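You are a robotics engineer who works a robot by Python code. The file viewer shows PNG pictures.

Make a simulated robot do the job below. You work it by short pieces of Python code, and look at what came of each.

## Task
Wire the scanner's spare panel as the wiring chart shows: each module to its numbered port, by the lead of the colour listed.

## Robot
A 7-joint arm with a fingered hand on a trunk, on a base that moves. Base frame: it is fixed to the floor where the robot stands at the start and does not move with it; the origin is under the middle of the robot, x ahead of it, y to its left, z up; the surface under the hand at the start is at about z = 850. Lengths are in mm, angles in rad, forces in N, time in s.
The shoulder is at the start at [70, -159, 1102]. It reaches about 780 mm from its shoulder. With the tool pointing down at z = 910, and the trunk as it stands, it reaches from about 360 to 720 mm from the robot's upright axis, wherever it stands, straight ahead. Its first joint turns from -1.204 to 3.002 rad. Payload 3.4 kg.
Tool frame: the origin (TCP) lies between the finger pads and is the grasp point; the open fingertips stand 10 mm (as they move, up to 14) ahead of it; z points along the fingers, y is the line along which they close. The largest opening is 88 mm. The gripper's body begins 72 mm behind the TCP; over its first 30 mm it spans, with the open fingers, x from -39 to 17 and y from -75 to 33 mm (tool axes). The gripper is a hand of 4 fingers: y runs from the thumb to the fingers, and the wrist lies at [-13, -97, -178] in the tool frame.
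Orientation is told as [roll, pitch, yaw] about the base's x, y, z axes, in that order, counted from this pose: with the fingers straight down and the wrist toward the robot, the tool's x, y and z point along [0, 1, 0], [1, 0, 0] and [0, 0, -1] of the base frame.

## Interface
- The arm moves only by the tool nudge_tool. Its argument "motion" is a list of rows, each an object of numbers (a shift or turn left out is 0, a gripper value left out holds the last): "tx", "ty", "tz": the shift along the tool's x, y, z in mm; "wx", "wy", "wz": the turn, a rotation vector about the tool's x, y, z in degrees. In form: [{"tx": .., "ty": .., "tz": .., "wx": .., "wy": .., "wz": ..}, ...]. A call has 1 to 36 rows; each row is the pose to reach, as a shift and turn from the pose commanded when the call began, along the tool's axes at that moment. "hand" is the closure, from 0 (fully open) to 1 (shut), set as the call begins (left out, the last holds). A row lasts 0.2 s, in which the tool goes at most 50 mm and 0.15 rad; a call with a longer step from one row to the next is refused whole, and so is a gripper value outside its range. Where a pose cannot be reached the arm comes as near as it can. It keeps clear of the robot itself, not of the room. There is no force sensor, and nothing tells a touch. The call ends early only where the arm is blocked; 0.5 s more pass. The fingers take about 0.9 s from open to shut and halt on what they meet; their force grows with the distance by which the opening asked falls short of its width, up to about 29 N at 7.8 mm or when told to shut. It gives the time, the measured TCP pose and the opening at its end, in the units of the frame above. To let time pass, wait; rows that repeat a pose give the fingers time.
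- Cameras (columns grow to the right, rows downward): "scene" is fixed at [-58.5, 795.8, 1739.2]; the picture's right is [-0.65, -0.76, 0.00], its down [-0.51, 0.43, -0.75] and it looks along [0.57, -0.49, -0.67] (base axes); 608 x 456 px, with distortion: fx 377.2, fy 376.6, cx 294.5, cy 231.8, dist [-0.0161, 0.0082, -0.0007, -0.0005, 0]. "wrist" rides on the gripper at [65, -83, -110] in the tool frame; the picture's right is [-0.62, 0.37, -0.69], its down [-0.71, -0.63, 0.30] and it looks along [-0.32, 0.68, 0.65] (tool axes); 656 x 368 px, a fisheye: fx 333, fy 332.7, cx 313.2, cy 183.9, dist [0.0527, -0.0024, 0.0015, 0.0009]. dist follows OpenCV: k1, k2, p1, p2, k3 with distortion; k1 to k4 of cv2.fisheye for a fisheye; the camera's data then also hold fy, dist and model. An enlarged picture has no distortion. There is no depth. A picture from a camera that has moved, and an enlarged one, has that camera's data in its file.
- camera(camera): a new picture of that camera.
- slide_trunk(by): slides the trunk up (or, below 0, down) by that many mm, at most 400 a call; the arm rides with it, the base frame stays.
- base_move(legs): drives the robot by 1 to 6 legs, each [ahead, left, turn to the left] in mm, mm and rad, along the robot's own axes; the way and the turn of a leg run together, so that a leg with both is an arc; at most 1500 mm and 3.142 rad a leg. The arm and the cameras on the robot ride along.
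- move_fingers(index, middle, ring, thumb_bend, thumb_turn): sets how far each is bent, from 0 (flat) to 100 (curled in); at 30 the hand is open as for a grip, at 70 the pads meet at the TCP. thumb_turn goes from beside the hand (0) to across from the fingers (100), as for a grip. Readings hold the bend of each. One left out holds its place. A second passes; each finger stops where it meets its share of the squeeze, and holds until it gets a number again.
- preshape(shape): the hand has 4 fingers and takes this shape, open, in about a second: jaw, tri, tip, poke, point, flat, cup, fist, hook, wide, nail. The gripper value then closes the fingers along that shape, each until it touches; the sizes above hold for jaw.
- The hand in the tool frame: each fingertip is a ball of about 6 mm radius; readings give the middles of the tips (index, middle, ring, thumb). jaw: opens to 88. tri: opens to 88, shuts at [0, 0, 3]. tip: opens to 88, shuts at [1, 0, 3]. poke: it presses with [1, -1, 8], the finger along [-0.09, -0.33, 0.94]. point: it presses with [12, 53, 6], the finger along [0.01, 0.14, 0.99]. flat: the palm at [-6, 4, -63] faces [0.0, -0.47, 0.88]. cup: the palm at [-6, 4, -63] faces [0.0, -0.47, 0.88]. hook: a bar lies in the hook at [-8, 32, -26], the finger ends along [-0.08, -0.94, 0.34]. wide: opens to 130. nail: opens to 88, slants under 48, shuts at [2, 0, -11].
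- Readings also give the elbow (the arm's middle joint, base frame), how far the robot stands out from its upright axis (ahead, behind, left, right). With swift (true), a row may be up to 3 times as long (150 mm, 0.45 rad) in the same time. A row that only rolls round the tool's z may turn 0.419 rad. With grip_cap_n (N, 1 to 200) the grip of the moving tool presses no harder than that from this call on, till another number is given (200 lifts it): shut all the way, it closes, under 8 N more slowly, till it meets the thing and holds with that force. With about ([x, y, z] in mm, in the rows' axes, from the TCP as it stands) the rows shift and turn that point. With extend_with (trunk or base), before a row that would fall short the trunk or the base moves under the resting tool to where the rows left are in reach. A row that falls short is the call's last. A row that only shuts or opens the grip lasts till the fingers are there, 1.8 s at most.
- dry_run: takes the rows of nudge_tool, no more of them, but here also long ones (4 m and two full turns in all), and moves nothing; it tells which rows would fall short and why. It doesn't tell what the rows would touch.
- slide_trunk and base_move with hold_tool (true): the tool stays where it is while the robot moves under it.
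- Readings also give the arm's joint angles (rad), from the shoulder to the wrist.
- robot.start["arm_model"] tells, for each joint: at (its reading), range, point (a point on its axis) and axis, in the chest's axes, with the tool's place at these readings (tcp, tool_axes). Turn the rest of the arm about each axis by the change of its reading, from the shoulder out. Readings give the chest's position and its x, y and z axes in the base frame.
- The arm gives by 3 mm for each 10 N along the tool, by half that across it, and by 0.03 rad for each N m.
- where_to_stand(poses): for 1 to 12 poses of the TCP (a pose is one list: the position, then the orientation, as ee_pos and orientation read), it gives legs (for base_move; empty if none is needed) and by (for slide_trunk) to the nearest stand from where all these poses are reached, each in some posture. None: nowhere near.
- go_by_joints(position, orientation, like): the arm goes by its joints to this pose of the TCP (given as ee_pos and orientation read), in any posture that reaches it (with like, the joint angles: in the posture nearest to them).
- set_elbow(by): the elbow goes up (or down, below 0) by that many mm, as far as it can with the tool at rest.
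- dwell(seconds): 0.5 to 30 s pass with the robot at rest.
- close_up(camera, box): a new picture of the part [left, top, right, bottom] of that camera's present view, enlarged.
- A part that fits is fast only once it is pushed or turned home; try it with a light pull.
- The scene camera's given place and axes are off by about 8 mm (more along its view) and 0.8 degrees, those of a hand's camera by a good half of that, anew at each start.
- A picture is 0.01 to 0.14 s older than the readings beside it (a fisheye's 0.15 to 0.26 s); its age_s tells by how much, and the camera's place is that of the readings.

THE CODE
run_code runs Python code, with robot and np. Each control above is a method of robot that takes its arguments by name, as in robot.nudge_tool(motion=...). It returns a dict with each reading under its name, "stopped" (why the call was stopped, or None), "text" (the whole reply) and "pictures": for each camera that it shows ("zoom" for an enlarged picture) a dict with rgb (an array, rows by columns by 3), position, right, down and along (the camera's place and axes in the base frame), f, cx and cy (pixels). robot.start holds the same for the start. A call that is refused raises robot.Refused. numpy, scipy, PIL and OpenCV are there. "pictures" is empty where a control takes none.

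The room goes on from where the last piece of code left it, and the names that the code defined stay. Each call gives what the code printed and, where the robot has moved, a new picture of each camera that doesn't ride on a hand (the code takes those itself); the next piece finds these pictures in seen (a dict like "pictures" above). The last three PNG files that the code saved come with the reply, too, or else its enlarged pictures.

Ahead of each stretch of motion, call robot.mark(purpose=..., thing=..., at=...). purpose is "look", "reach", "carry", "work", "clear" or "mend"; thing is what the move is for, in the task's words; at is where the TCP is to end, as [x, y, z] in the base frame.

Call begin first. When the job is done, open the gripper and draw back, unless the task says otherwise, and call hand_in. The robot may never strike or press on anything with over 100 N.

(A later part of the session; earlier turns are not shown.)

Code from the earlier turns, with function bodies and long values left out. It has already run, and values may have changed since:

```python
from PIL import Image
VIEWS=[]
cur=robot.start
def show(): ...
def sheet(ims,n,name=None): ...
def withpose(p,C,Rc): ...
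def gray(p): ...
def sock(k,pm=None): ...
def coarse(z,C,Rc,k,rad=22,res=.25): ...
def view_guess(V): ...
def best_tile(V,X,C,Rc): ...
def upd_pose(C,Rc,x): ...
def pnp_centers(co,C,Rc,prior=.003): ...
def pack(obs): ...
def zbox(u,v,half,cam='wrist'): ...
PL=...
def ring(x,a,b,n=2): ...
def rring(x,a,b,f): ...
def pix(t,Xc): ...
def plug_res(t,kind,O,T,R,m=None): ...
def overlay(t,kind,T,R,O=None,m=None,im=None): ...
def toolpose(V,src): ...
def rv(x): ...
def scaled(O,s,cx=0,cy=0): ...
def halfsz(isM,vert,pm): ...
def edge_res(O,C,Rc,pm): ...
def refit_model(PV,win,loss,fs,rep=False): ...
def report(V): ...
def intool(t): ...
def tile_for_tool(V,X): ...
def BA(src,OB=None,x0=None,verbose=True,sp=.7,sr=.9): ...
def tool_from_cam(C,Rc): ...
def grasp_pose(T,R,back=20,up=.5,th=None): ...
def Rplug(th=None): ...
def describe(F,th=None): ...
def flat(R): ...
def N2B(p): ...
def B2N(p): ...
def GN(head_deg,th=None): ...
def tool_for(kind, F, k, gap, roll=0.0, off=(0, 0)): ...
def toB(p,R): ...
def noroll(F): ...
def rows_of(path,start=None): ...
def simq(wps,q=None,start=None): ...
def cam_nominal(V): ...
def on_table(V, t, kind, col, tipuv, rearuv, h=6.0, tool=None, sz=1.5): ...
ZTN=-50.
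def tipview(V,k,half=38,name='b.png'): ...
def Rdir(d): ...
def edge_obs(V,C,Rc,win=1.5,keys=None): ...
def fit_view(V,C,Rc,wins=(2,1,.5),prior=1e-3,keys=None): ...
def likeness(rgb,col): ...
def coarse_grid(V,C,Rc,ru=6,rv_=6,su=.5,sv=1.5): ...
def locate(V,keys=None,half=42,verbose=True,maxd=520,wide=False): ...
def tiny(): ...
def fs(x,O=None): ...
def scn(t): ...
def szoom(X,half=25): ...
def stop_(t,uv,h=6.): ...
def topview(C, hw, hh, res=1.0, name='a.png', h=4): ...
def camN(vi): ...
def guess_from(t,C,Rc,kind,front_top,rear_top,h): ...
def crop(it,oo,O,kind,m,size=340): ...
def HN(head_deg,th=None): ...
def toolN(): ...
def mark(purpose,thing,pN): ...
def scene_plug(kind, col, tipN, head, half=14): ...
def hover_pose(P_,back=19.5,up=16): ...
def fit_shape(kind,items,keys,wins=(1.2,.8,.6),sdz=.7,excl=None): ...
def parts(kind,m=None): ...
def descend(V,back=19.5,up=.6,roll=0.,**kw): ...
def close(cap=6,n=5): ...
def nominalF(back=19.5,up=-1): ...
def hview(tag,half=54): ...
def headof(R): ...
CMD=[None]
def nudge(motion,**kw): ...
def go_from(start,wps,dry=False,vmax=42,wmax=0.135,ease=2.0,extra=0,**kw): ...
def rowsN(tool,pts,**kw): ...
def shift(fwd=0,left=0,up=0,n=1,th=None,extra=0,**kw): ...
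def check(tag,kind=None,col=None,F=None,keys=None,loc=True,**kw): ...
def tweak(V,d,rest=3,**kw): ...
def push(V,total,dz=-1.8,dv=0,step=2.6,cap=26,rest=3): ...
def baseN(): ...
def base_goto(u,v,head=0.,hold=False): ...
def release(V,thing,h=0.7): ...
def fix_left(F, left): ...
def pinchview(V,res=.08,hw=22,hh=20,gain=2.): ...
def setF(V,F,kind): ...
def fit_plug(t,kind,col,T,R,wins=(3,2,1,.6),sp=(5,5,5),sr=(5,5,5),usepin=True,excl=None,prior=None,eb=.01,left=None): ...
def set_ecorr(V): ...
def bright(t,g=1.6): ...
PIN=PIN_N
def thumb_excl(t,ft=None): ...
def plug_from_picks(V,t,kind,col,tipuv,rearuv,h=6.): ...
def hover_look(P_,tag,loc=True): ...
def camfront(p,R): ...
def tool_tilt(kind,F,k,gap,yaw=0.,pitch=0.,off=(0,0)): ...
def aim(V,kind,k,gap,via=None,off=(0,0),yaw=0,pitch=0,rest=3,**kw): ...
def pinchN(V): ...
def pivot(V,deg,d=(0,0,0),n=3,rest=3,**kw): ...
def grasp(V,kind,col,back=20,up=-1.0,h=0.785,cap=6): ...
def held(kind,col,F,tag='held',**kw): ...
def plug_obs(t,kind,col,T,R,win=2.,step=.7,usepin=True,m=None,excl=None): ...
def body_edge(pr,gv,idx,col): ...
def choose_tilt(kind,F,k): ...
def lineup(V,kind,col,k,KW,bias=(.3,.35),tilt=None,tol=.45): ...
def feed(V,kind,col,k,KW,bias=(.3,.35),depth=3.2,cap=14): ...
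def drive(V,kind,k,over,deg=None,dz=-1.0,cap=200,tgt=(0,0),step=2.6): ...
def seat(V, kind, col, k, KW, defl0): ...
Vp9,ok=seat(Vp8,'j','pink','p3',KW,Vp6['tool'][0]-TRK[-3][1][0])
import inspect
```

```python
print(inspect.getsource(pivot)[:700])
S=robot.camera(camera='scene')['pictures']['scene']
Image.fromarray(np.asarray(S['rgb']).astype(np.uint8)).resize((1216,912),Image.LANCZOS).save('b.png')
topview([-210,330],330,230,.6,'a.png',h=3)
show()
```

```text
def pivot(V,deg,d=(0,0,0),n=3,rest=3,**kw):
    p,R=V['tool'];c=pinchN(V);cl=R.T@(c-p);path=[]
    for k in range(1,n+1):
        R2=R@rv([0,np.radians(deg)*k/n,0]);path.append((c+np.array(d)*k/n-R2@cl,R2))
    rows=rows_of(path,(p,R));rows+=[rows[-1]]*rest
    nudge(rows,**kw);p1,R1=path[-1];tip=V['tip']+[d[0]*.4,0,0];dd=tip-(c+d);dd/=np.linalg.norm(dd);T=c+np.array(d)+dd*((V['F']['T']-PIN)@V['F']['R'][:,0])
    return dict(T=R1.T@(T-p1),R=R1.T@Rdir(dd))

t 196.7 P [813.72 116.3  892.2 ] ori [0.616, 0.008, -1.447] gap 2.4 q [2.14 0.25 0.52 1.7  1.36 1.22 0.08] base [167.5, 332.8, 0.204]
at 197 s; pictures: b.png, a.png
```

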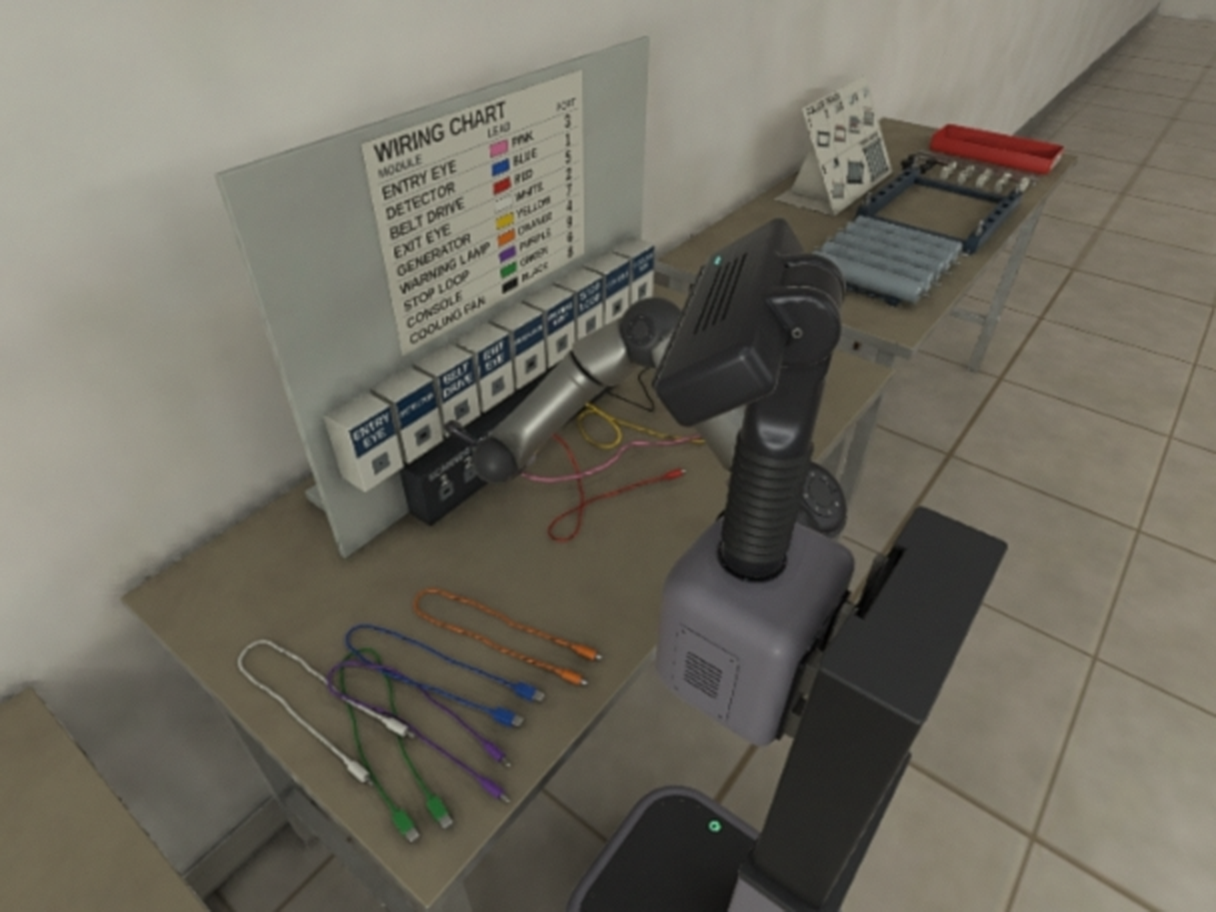

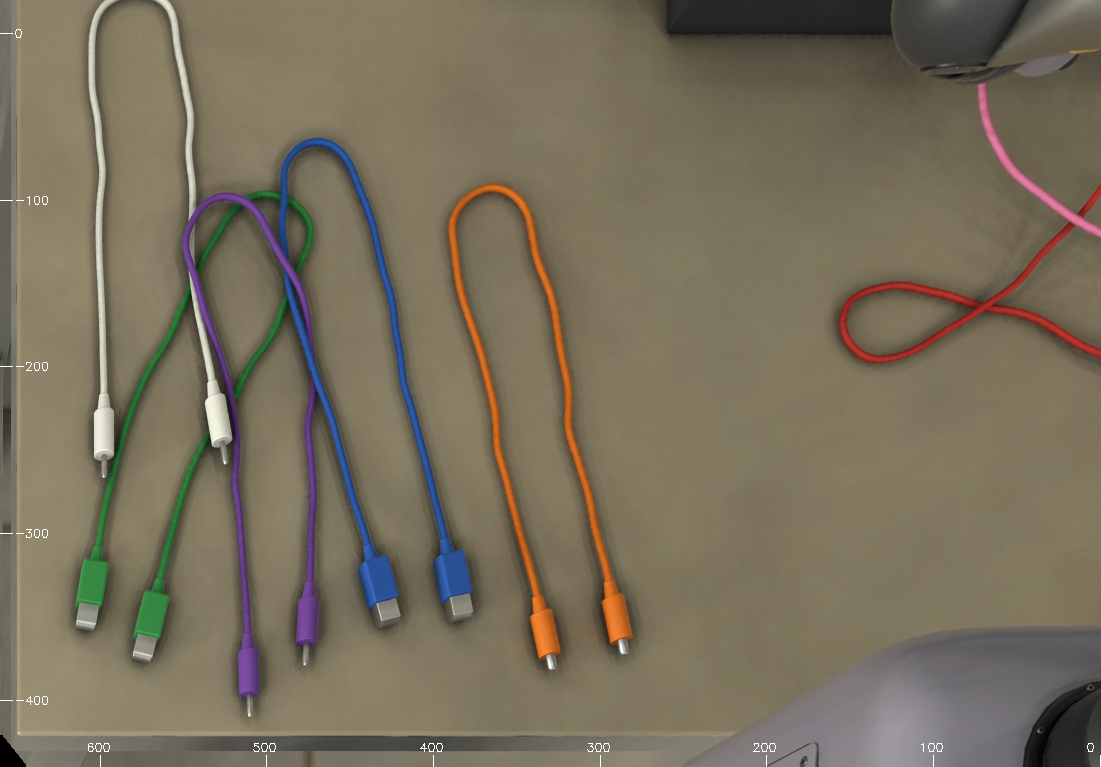

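```python
ims=[]
for X in ([-140,487],[-205,472],[-100,500],[-140,540],[-235,530],[-165,70]):
    t=szoom([X[0],X[1],ZTN+3],16);ims.append(np.clip(np.asarray(t['rgb'])*1.4,0,255).astype(np.uint8))
sheet(ims,3,'a.png')
```

```text
at 197 s; pictures: a.png
```

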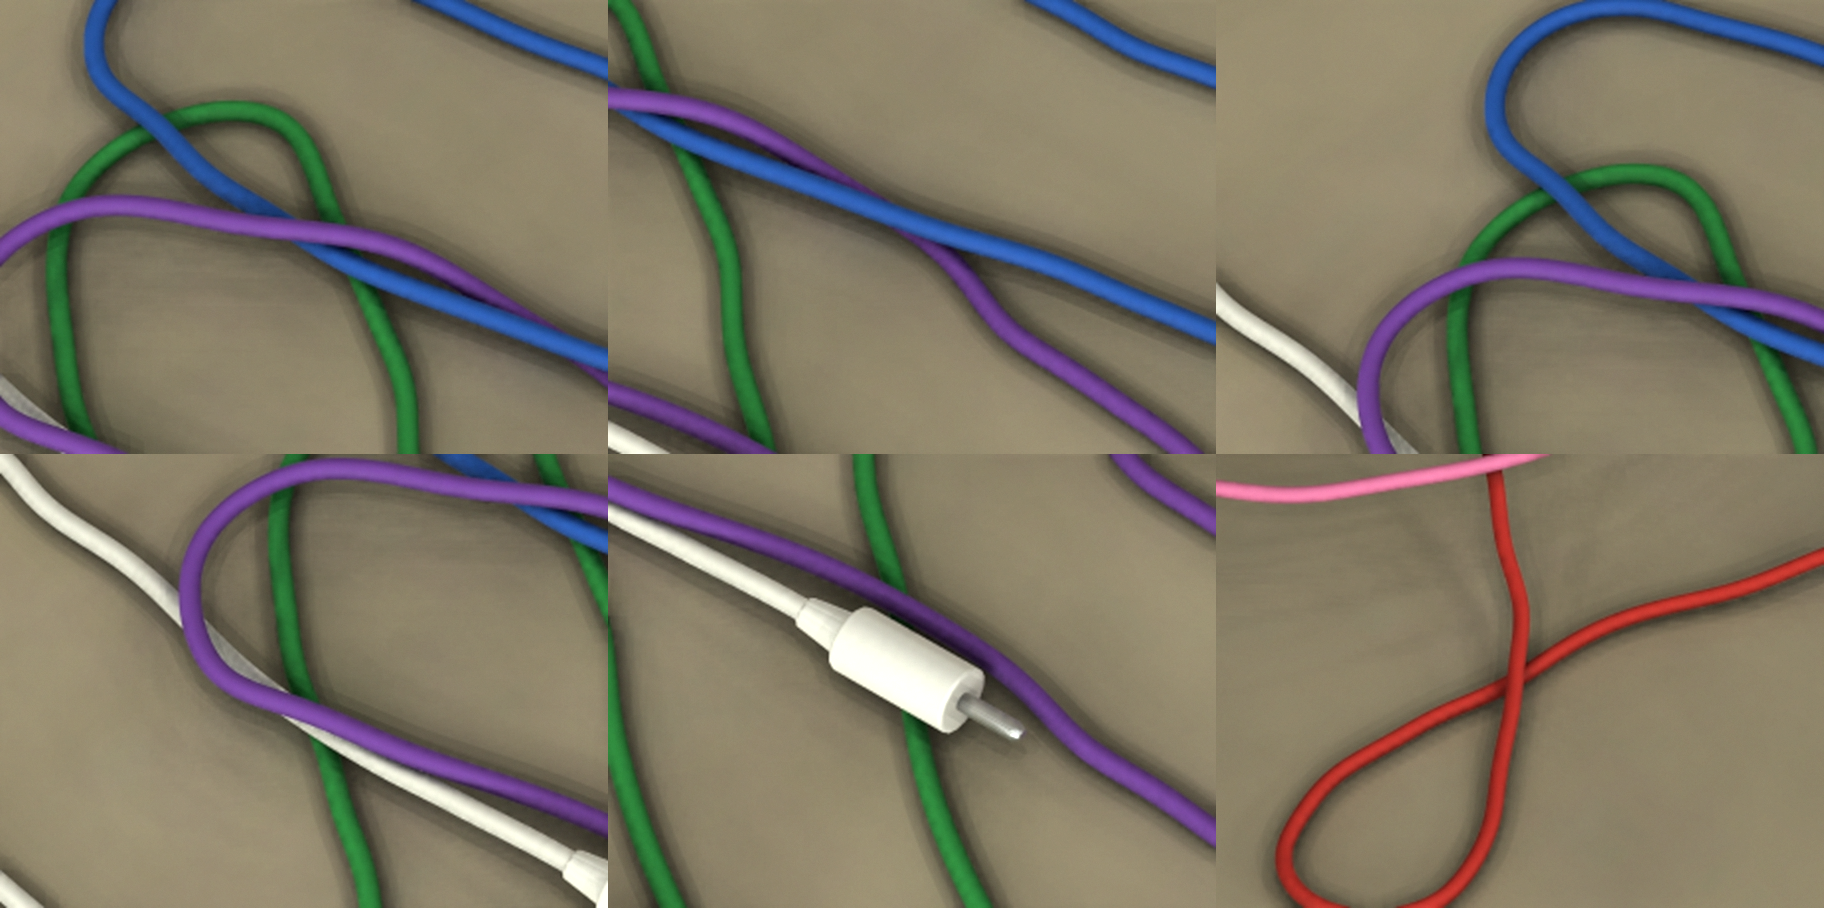

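```python
Pb=scene_plug('u','blue',(-352,384),189);Image.fromarray(Pb['im']).save('a.png')
hv=hover_pose(Pb,20,17);st=Vp9['tool']
wps=[(st[0]+[-10,0,20],st[1]),([-110,135,45],HN(-22)),([-240,260,55],HN(-95)),(hv[0]+[6,-10,28],HN(-158)),hv]
q=simq([toB(np.array(p,float),R) for p,R in wps],start=toB(*st));print(q[::3]);print(len(q))
go_from(st,wps,dry=True,wmax=.145,vmax=45)
print(robot.start['arm_model'])
```

```text
blue front [-340.11  387.38  -44.  ] head -168.1 n 61
[[2.15 0.27 0.54 1.71 1.36 1.25 0.07 0.  ]
 [2.27 0.27 0.71 1.84 1.72 1.56 0.21 0.  ]
 [2.21 0.17 0.81 1.75 2.05 1.74 0.55 0.  ]
 [2.12 0.12 0.9  1.6  2.32 1.84 0.91 0.  ]
 [2.   0.14 1.03 1.51 2.51 1.84 1.33 0.  ]
 [1.87 0.2  1.18 1.53 2.58 1.68 1.76 0.  ]
 [1.73 0.27 1.29 1.64 2.53 1.38 2.15 0.  ]
 [1.64 0.35 1.28 1.81 2.39 0.99 2.5  0.  ]]
24
23 every row is in reach
{'at': [2.53631, 0.60929, 0.9697, 1.62071, 1.83382, 1.15838, -2.26474], 'range': [[-1.15192, 2.96706], [-0.40143, 2.56563], [-2.56563, 2.56563], [0.03491, 2.51327], [-2.86234, 2.86234], [-2.00713, 2.00713], [-3.00197, 3.00197]], 'point': [[69.4, -91.0, 0.4], [69.4, -157.6, 0.5], [108.5, -205.6, 57.1], [220.7, -298.2, 191.2], [301.4, -247.7, 213.6], [442.4, -107.7, 220.0], [475.5, -107.8, 176.1]], 'axis': [[0.0, -1.0, 0.0011], [0.8226, -0.0006, -0.5686], [0.4662, -0.5716, 0.6752], [-0.4945, 0.4645, 0.7347], [0.7094, 0.7041, 0.0323], [-0.6135, 0.6394, -0.4634], [0.6022, -0.0008, -0.7983]], 'slides': [False, False, False, False, False, False, False], 'tcp': [539.4, -95.3, 42.2], 'tool_axes': [[0.0002, 1.0, -0.0008], [1.0, -0.0002, 0.0005], [0.0005, -0.0008, -1.0]]}
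at 197 s; pictures: scene, a.png
```

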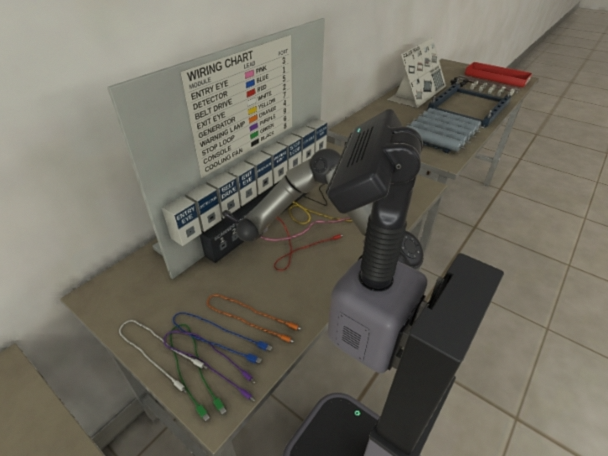

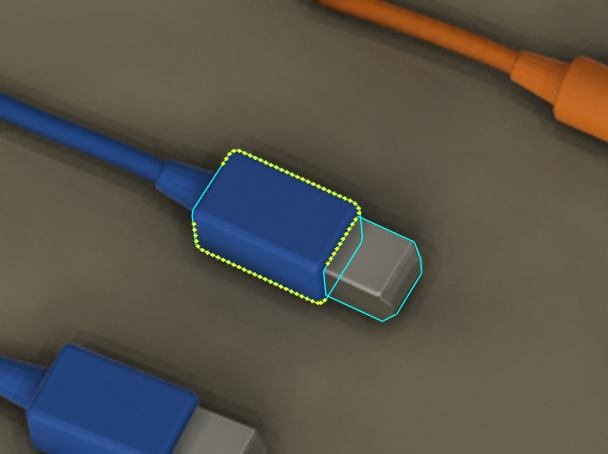

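```python
release(Vp9,'pink lead',0.68);set_ecorr(Vp9)
mark('reach','blue lead',hv[0]);go_from(st,wps,extra=4,wmax=.145,vmax=45)
V1=hover_look(Pb,'blue')
Image.fromarray(np.asarray(V1['W']['rgb']).astype(np.uint8)).save('b.png');print(cur['finger_gap'],cur['fingertips'])
```

```text
27 rows t 203.6 q [1.73 0.33 1.11 1.86 2.5  0.76 2.49]
front from pinch (fwd,left,up) [ 18.13  -0.21 -17.98] axis at pinch [ -0.24 -17.99] yaw 0.1 pitch(up) 0.0 roll 0.8 n 153 rms 0.15 sd [0.02 0.16 0.26]
plug by readings [-340.    387.32  -44.61] expected [-340.11  387.38  -44.  ]
29.4 [[1.3, 21.3, -10.8], [-7.9, -3.7, -39.5], [-21.5, -6.2, -47.1], [1.1, -21.3, -11.1]]
at 204 s; pictures: scene, a.png, b.png
```

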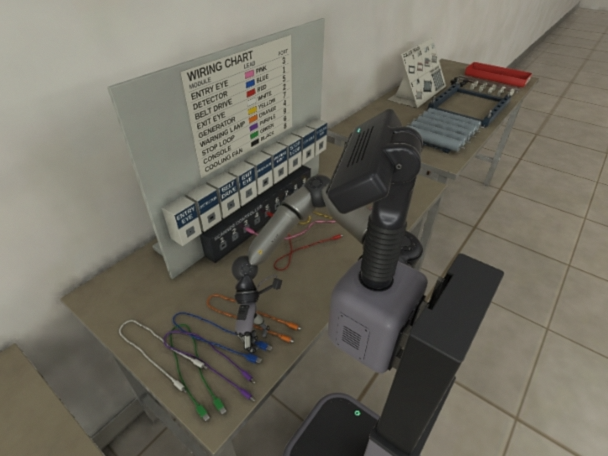

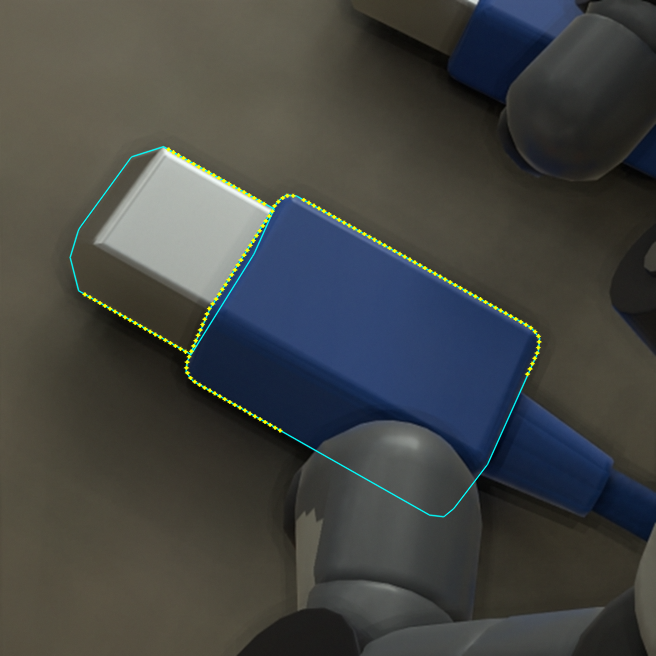

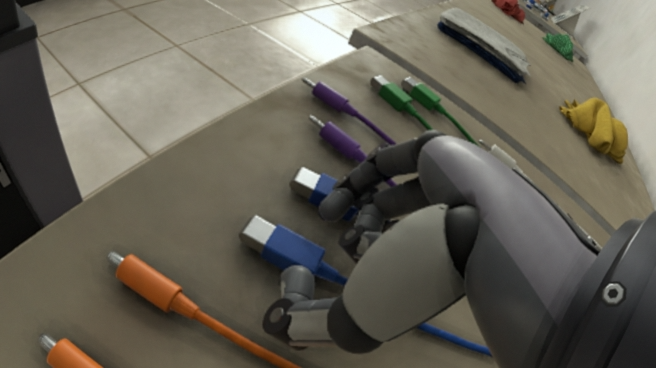

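```python
g=grasp_pose(V1['toolE'][0]+V1['toolE'][1]@V1['F']['T'],V1['toolE'][1]@V1['F']['R'],20,-.7);mark('reach','blue lead',g[0])
V2=grasp(V1,'u','blue',back=20,up=-.7,h=0.735,cap=6)
print(choose_tilt('u',V2['F'],'p1'))
```

```text
5 rows t 204.8 q [1.7  0.32 1.09 1.84 2.48 0.74 2.46]
front from pinch (fwd,left,up) [19.14  1.9   0.54] axis at pinch [1.35 0.3 ] yaw 1.6 pitch(up) 0.7 roll 0.3 n 149 rms 0.14 sd [0.02 0.15 0.22]
gap 11.8 [2.5, 9.9, -11.3] [1.8, -14.6, -12.0] read-cmd [-1.44  0.82  0.09]
(0.0, 0)
at 207 s; pictures: scene, a.png
```

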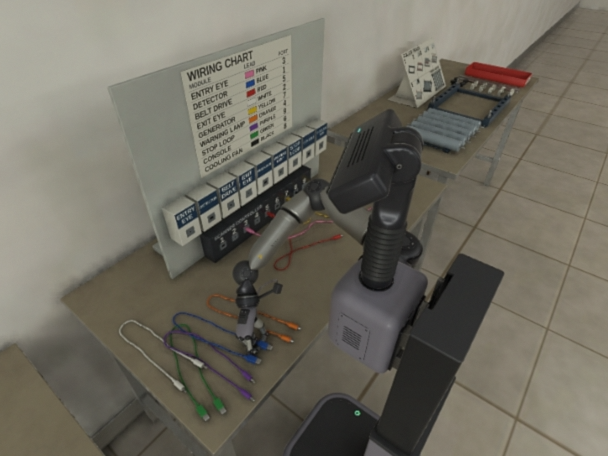

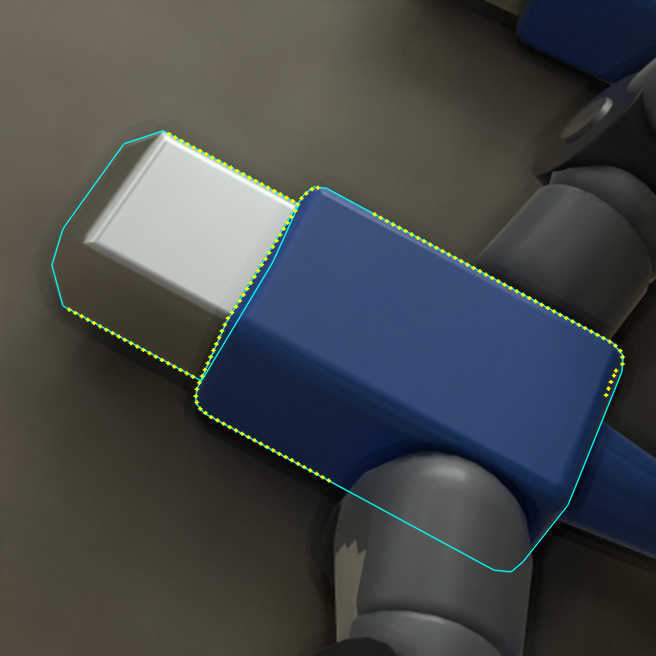

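```python
KW=dict(sr=(3,6,6),eb=.3);st=toolN();F=V2['F'];tg=tool_tilt('u',F,'p1',9,0,0)
wps=[(st[0]+[0,0,25],st[1]),([-300,370,55],HN(215)),([-225,305,70],HN(272)),([-110,228,30],HN(340)),tg]
print(camfront(*tool_tilt('u',F,'p1',-13.1,0,0)),camfront(*tool_tilt('u',F,'p1',-2.5,0,0)))
q=simq([toB(np.array(p,float),R) for p,R in wps],start=toB(*st));print(q[::4])
mark('carry','blue lead',tg[0]);go_from(st,wps,extra=4,wmax=.145,vmax=40,grip_cap_n=10)
V=check('m','u','blue',F,**KW);tipview(V,'p1');pass
```

```text
4.789306021207361 -5.810693978792635
[[ 1.68  0.35  1.13  1.86  2.43  0.77  2.51  0.  ]
 [ 1.71  0.27  1.41  1.63  2.51  1.39  2.32  0.  ]
 [ 1.73  0.11  1.41  1.37  2.47  1.83  1.89  0.  ]
 [ 1.9  -0.02  1.18  1.29  2.41  1.99  1.29  5.69]
 [ 2.02 -0.01  1.04  1.45  2.15  1.95  0.77  0.  ]
 [ 2.09  0.06  0.91  1.63  1.81  1.73  0.33  0.  ]
 [ 1.99  0.11  0.8   1.55  1.47  1.46 -0.03  0.  ]]
27 rows t 212.1 q [ 2.06  0.04  0.71  1.54  1.57  1.39 -0.03]
panel n 155 rms 0.13  tool [-36.45 214.85  -9.79] true-cmd [ 0.22  1.47 -0.08] [-0.05  0.14  0.01] ee-true [1.2  1.28 1.57]
front from pinch (fwd,left,up) [19.48  1.18  1.52] axis at pinch [ 1.55 -0.91] yaw -1.1 pitch(up) 7.1 roll 1.5 n 153 rms 0.31 sd [0.02 0.16 0.23]
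 -> p1 tip [-7.52 -0.92  3.85] front [-20.52  -0.3    2.38] yaw,pitch [-2.7   6.42] roll 0.9 gap 9.1
at 212 s; pictures: scene, a.png, b.png
```

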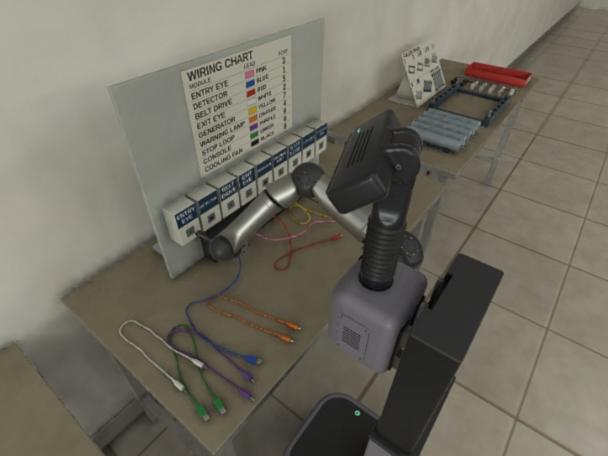

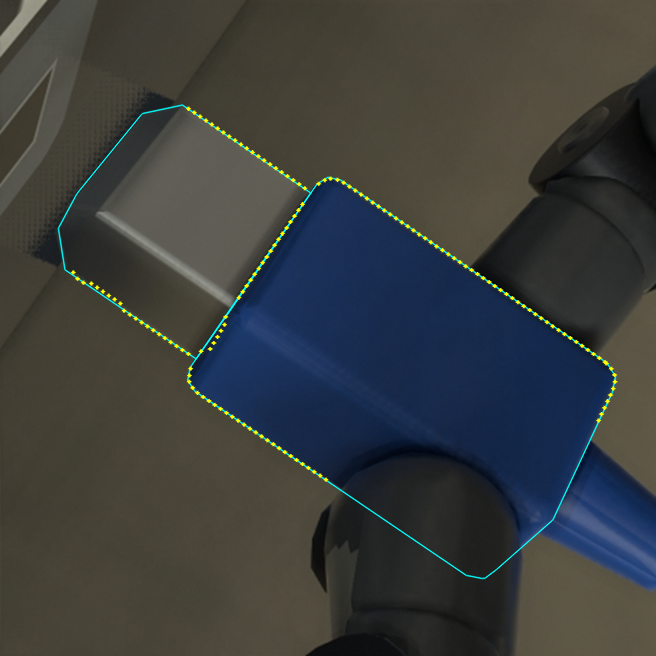

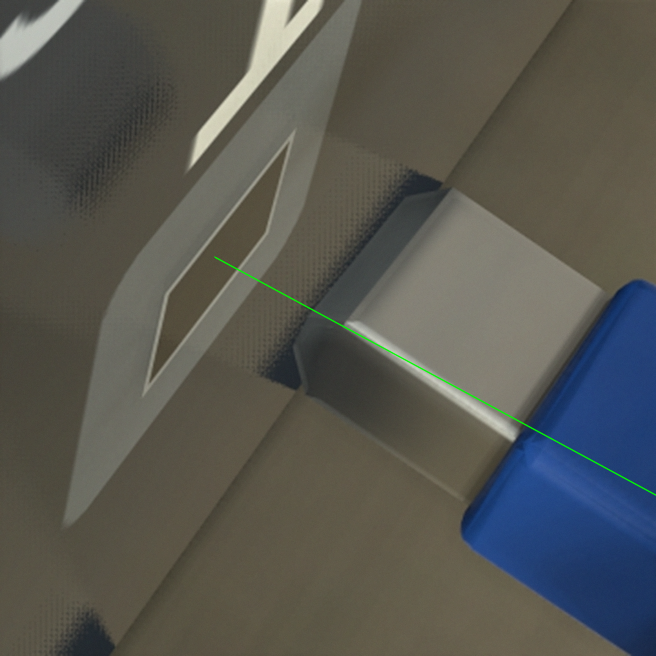

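```python
print([round(camfront(*tool_tilt('u',V['F'],'p1',-2.5,y,p)),1) for y,p in((0,0),(0,3),(0,4),(1,4),(2,4),(0,5),(1,5),(0,6))],choose_tilt('u',V['F'],'p1'))
mark('work','blue lead',sock('p1')+[-15,0,-9.5])
V,ok=lineup(V,'u','blue','p1',KW,bias=(.3,0),tilt=(1,5));print(ok);defl0=V['tool'][0]-CMD[0][0];tipview(V,'p1');pass
```

```text
[np.float64(4.0), np.float64(-2.6), np.float64(-4.7), np.float64(-6.1), np.float64(-7.4), np.float64(-6.7), np.float64(-8.0), np.float64(-8.6)] (1.7999999999999998, 3)
tilt 1 5
6 rows t 213.4 q [ 2.05  0.05  0.7   1.54  1.54  1.36 -0.09]
panel n 150 rms 0.20  tool [-31.93 214.25 -13.25] true-cmd [-0.13  1.69 -0.46] [ 0.02 -0.15 -0.31] ee-true [0.49 1.57 0.53]
front from pinch (fwd,left,up) [19.47  1.27  1.66] axis at pinch [ 1.59 -0.87] yaw -0.9 pitch(up) 7.4 roll 1.2 n 155 rms 0.25 sd [0.03 0.16 0.22]
 -> p1 tip [-2.8   0.46 -0.01] front [-15.84   0.28  -1.28] yaw,pitch [0.82 5.58] roll -0.3 gap 9.1
True
at 213 s; pictures: scene, a.png, b.png
```

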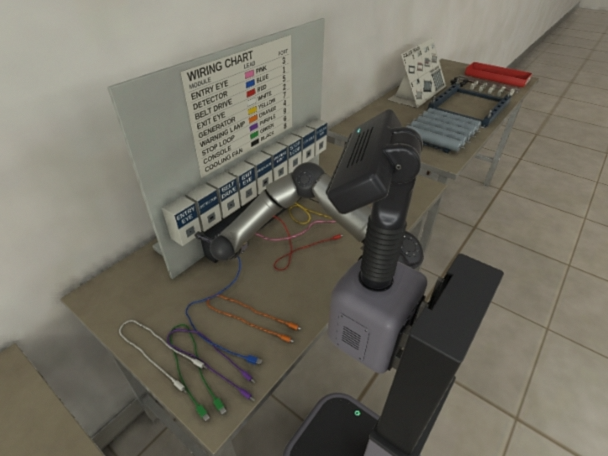

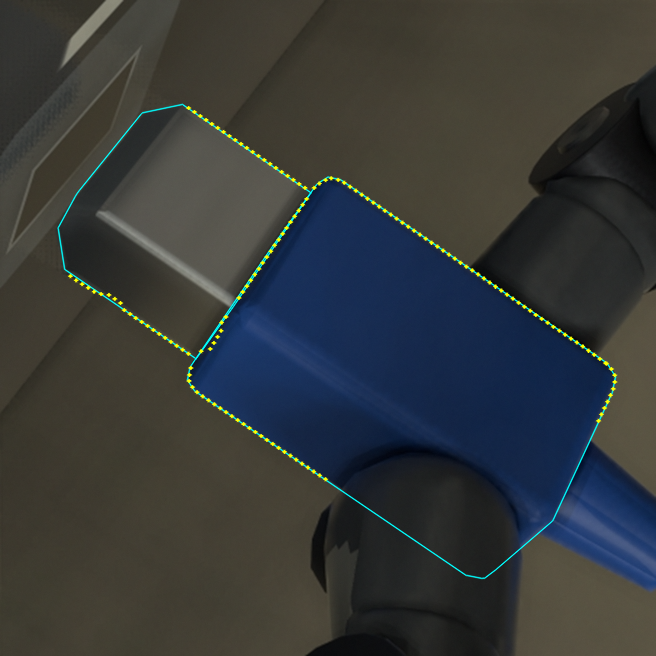

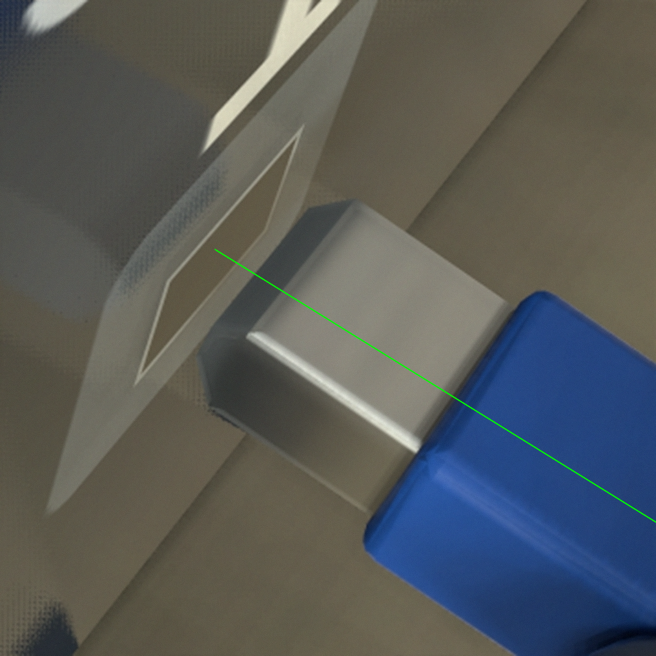

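```python
V=feed(V,'u','blue','p1',KW,bias=(.3,0.1),depth=3.6);tipview(V,'p1');pass
```

```text
panel n 135 rms 0.15  tool [-26.09 214.86 -12.99] true-cmd [-0.7   2.43 -0.09] [ 0.09 -0.2  -0.3 ] ee-true [1.51 1.72 2.27]
front from pinch (fwd,left,up) [19.15  0.63  1.48] axis at pinch [ 1.01 -0.81] yaw -1.1 pitch(up) 6.8 roll 1.3 n 142 rms 0.28 sd [0.03 0.18 0.24]
 -> p1 tip [ 2.72  0.37 -0.  ] front [-10.33   0.23  -1.16] yaw,pitch [0.62 5.06] roll -0.1 gap 9.1
pinch [-29.43   0.02  -2.85] camfront -7.8
at 215 s; pictures: scene, a.png, b.png
```

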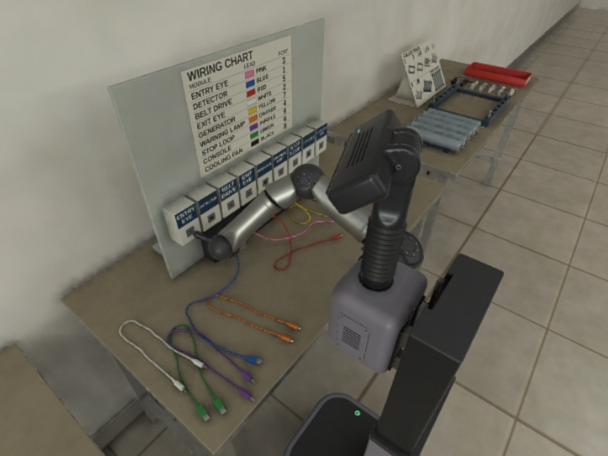

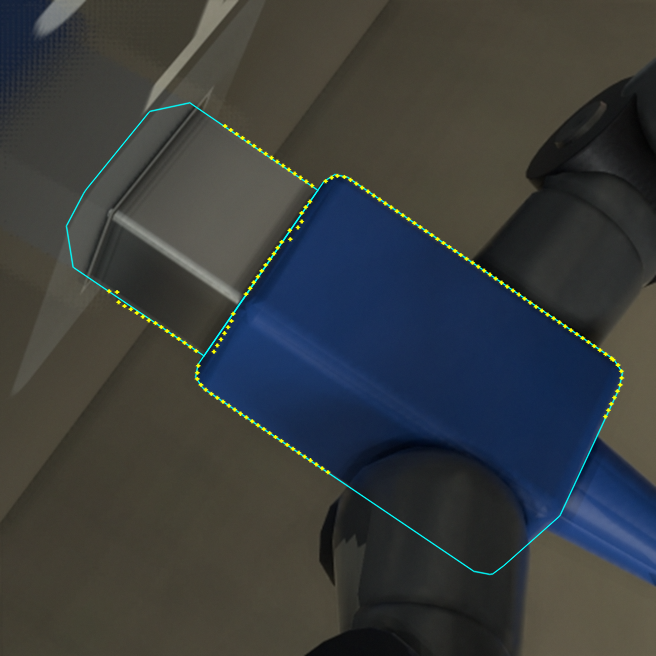

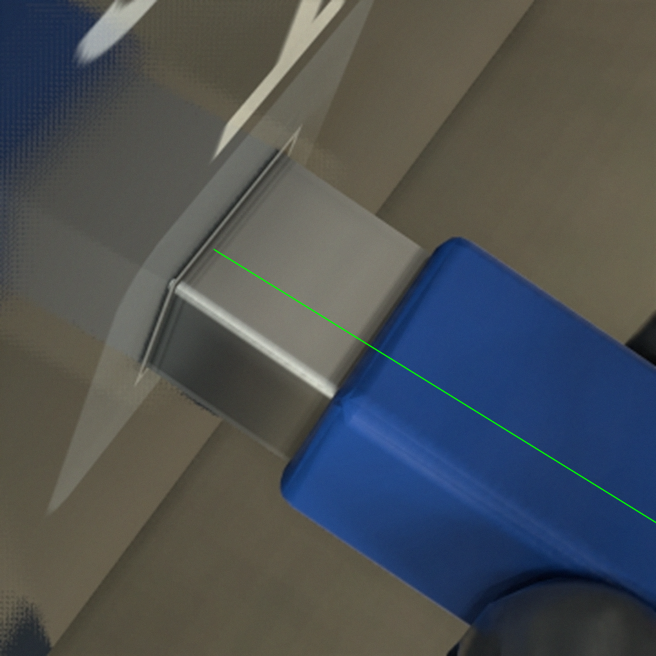

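```python
Fg=drive(V,'u','p1',7.5);V=check('in','u','blue',Fg,usepin=False,**KW);print('camfront',camfront(*V['tool']))
```

```text
pivot 5.0 push 17.8
panel n 126 rms 0.16  tool [-12.62 214.69 -10.57] true-cmd [-5.94  2.14  0.22] [-0.17 -0.25 -0.2 ] ee-true [0.69 1.57 1.75]
front from pinch (fwd,left,up) [16.27  0.76 -0.76] axis at pinch [ 0.27 -0.17] yaw 1.7 pitch(up) -2.1 roll -1.6 n 99 rms 0.31 sd [0.09 0.39 0.51]
 -> p1 tip [12.36  0.92  0.46] front [-0.72  0.12  0.2 ] yaw,pitch [3.51 1.16] roll -3.3 gap 8.3
camfront -5.908713883005102
at 218 s; pictures: scene, a.png
```

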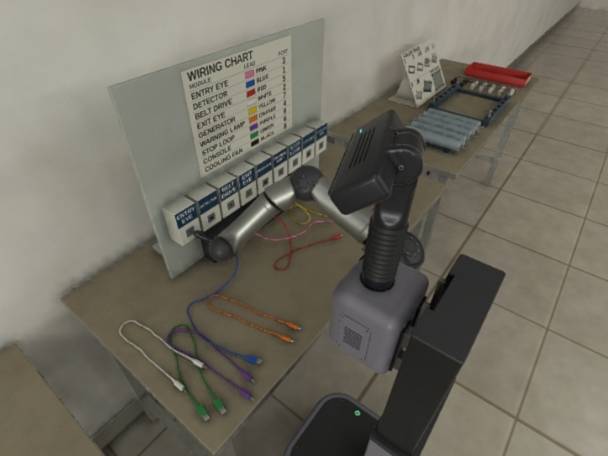

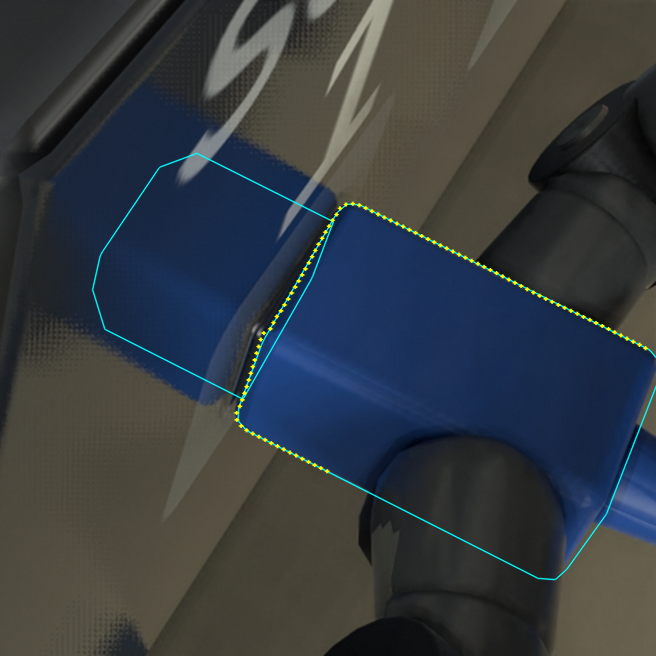

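```python
V,ok=seat(V,'u','blue','p1',KW,defl0);print(ok)
topview([-220,-170],330,200,.6,'b.png',h=3);pass
```

```text
panel n 124 rms 0.22  tool [-12.39 215.21 -10.51] true-cmd [-8.02  2.04  0.45] [-0.08 -0.25 -0.27] ee-true [0.75 1.51 1.49]
front from pinch (fwd,left,up) [16.08  1.01  0.07] axis at pinch [0.84 0.72] yaw 0.6 pitch(up) -2.3 roll -4.8 n 97 rms 0.25 sd [0.06 0.41 0.61]
 -> p1 tip [12.36  1.4   1.28] front [-0.73  0.87  1.07] yaw,pitch [2.3  0.94] roll -6.4 gap 8.7
panel n 121 rms 0.25  tool [-11.71 215.52 -10.33] true-cmd [-9.66  2.5   1.28] [-0.04 -0.24 -0.23] ee-true [0.94 1.54 0.81]
front from pinch (fwd,left,up) [15.38  1.39  0.74] axis at pinch [1.31 1.32] yaw 0.3 pitch(up) -2.1 roll -6.8 n 94 rms 0.21 sd [0.08 0.42 0.71]
 -> p1 tip [12.29  2.03  2.13] front [-0.8   1.56  1.87] yaw,pitch [2.05 1.12] roll -8.3 gap 9.0
panel n 117 rms 0.14  tool [-10.27 215.25 -10.62] true-cmd [-10.62   2.91   1.74] [-0.12 -0.21 -0.27] ee-true [1.09 2.13 0.9 ]
front from pinch (fwd,left,up) [14.15  1.51  0.84] axis at pinch [1.56 1.35] yaw -0.2 pitch(up) -2.1 roll -6.9 n 89 rms 0.38 sd [0.08 0.4  0.74]
 -> p1 tip [12.51  1.73  1.87] front [-0.59  1.38  1.6 ] yaw,pitch [1.53 1.17] roll -8.5 gap 9.1
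NOT HOME
False
at 221 s; pictures: scene, a.png, b.png
```

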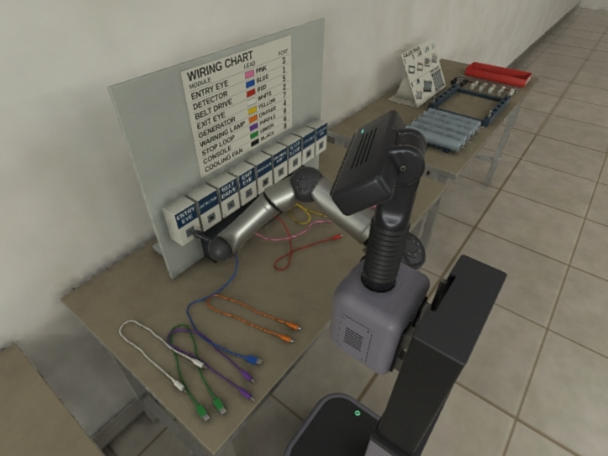

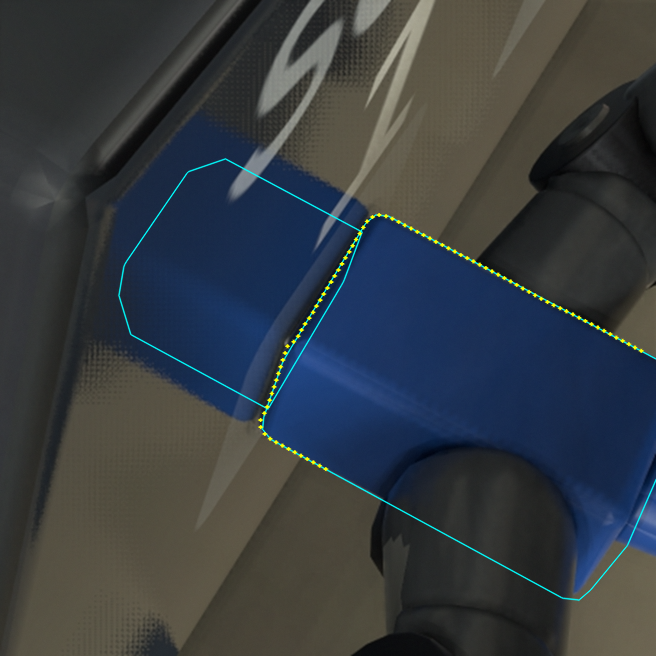

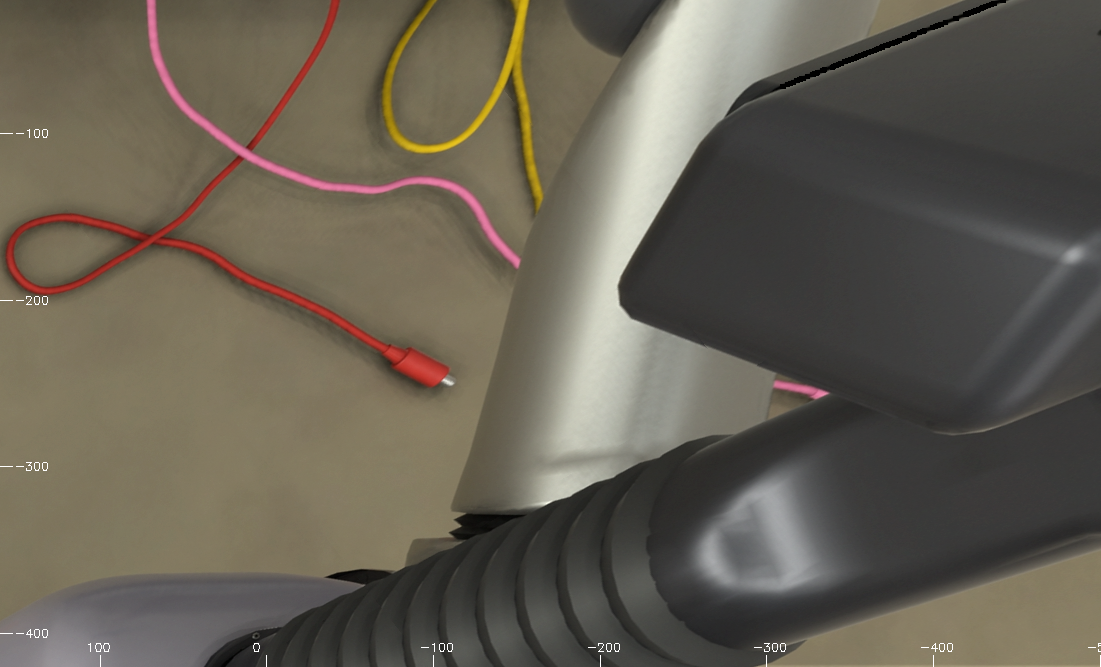

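```python
def infit(V,kind,col,k,rem0=.5,eb=.3,save=True,lat=.3):
    # the plug is in the socket: only its depth is free
    p,R=V['tool'];T=R.T@(sock(k)+[-rem0,0,0]-p)
    F=fit_plug(V['h'],kind,col,T,R.T,wins=(2.5,1.5,1,.6),sp=(3,lat,lat),sr=(.7,.7,.7),usepin=False,excl=thumb_excl(V['h']),eb=eb)
    fr=p+R@F['T']-sock(k);d=R@F['R'][:,0]
    print(V['tag'],'in-socket fit: front',fr,'yaw,pitch',d[1:]*57.3,'n',F['n'],'rms %.2f'%F['rms'],'eb %.2f'%F['eb'],'fwd %.1f'%((F['T']-PIN)@F['R'][:,0]))
    if save: Image.fromarray(F['im']).save('a.png')
    return F,fr
ims=[]
for W_ in VIEWS[-4:]:
    F_,fr=infit(W_,'u','blue','p1');ims.append(F_['im'])
sheet(ims,2,'a.png')
Vy=[W_ for W_ in VIEWS if 'h' in W_ and 'tool' in W_ and abs(W_['tool'][0][1]+108)<6 and W_['tool'][0][0]>-30]
for W_ in Vy[-4:]:
    try: infit(W_,'u','yellow','p7',save=False)
    except Exception as e: print(e)
```

```text
in in-socket fit: front [-0.74 -0.12 -0.07] yaw,pitch [ 2.36 -0.21] n 98 rms 0.37 eb -0.18 fwd 16.3
in in-socket fit: front [-0.56  0.01 -0.04] yaw,pitch [2.09 0.66] n 98 rms 0.29 eb -0.06 fwd 16.2
in in-socket fit: front [-0.53  0.09 -0.03] yaw,pitch [1.28 0.13] n 96 rms 0.35 eb -0.01 fwd 15.5
in in-socket fit: front [-0.34  0.03 -0.14] yaw,pitch [1.37 0.89] n 91 rms 0.37 eb -0.16 fwd 14.3
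m7 in-socket fit: front [-2.32 -0.28 -0.06] yaw,pitch [ 2.13 -1.26] n 47 rms 0.31 eb -0.27 fwd 24.3
m7 in-socket fit: front [-0.46  0.44 -0.23] yaw,pitch [-3.06  0.09] n 81 rms 0.23 eb 0.06 fwd 21.9
m7 in-socket fit: front [-0.25  0.35 -0.01] yaw,pitch [-1.41  0.09] n 84 rms 0.26 eb 0.22 fwd 22.9
at 221 s; pictures: a.png
```

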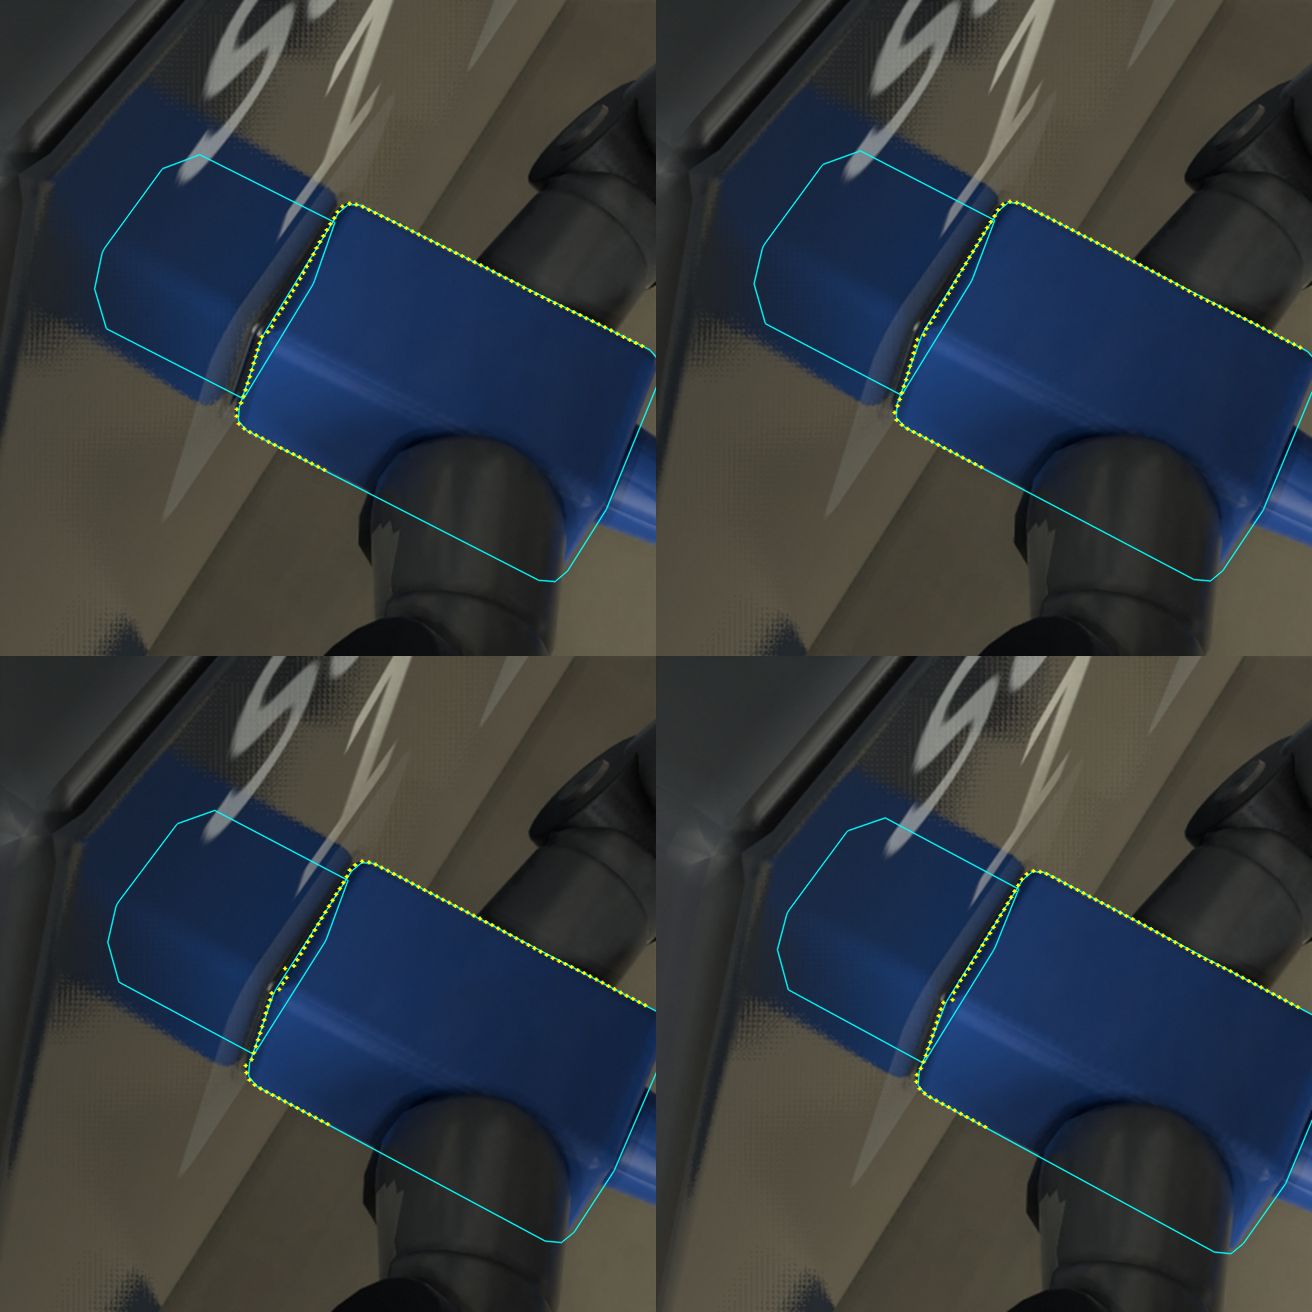

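```python
def inview(kind,col,k,rem0=.5,tag='in'):
    V=check(tag);eb=1.5 if col in('black','white') else .3
    F,fr=infit(V,kind,col,k,rem0,eb);p,R=V['tool'];V['F']=F;V['front']=fr+sock(k);V['dir']=R@F['R'][:,0];V['tip']=V['front']+V['dir']*PL[kind]['l'];return V
def pull(V,kind,col,k,defl0):
    e=V['tool'][0]-CMD[0][0]-defl0;b=e+[-2.0,0,0];n=3
    pts=[b*j/n for j in range(1,n+1)];rowsN(V['tool'],pts+[pts[-1]]*3)
    V=inview(kind,col,k,tag='pull');print('after pull: gap %.2f'%-(V['front']-sock(k))[0],'defl',V['tool'][0]-CMD[0][0]-defl0);return V
V=pull(V,'u','blue','p1',defl0)
```

```text
panel n 120 rms 0.27  tool [-11.88 215.13 -10.7 ] true-cmd [ 0.26  1.64 -0.59] [-0.23 -0.31 -0.1 ] ee-true [0.51 1.94 1.18]
pull in-socket fit: front [-0.17 -0.   -0.28] yaw,pitch [0.63 0.38] n 98 rms 0.27 eb -0.30 fwd 16.1
after pull: gap 0.17 defl [ 0.39 -0.05 -0.13]
at 222 s; pictures: scene, a.png
```

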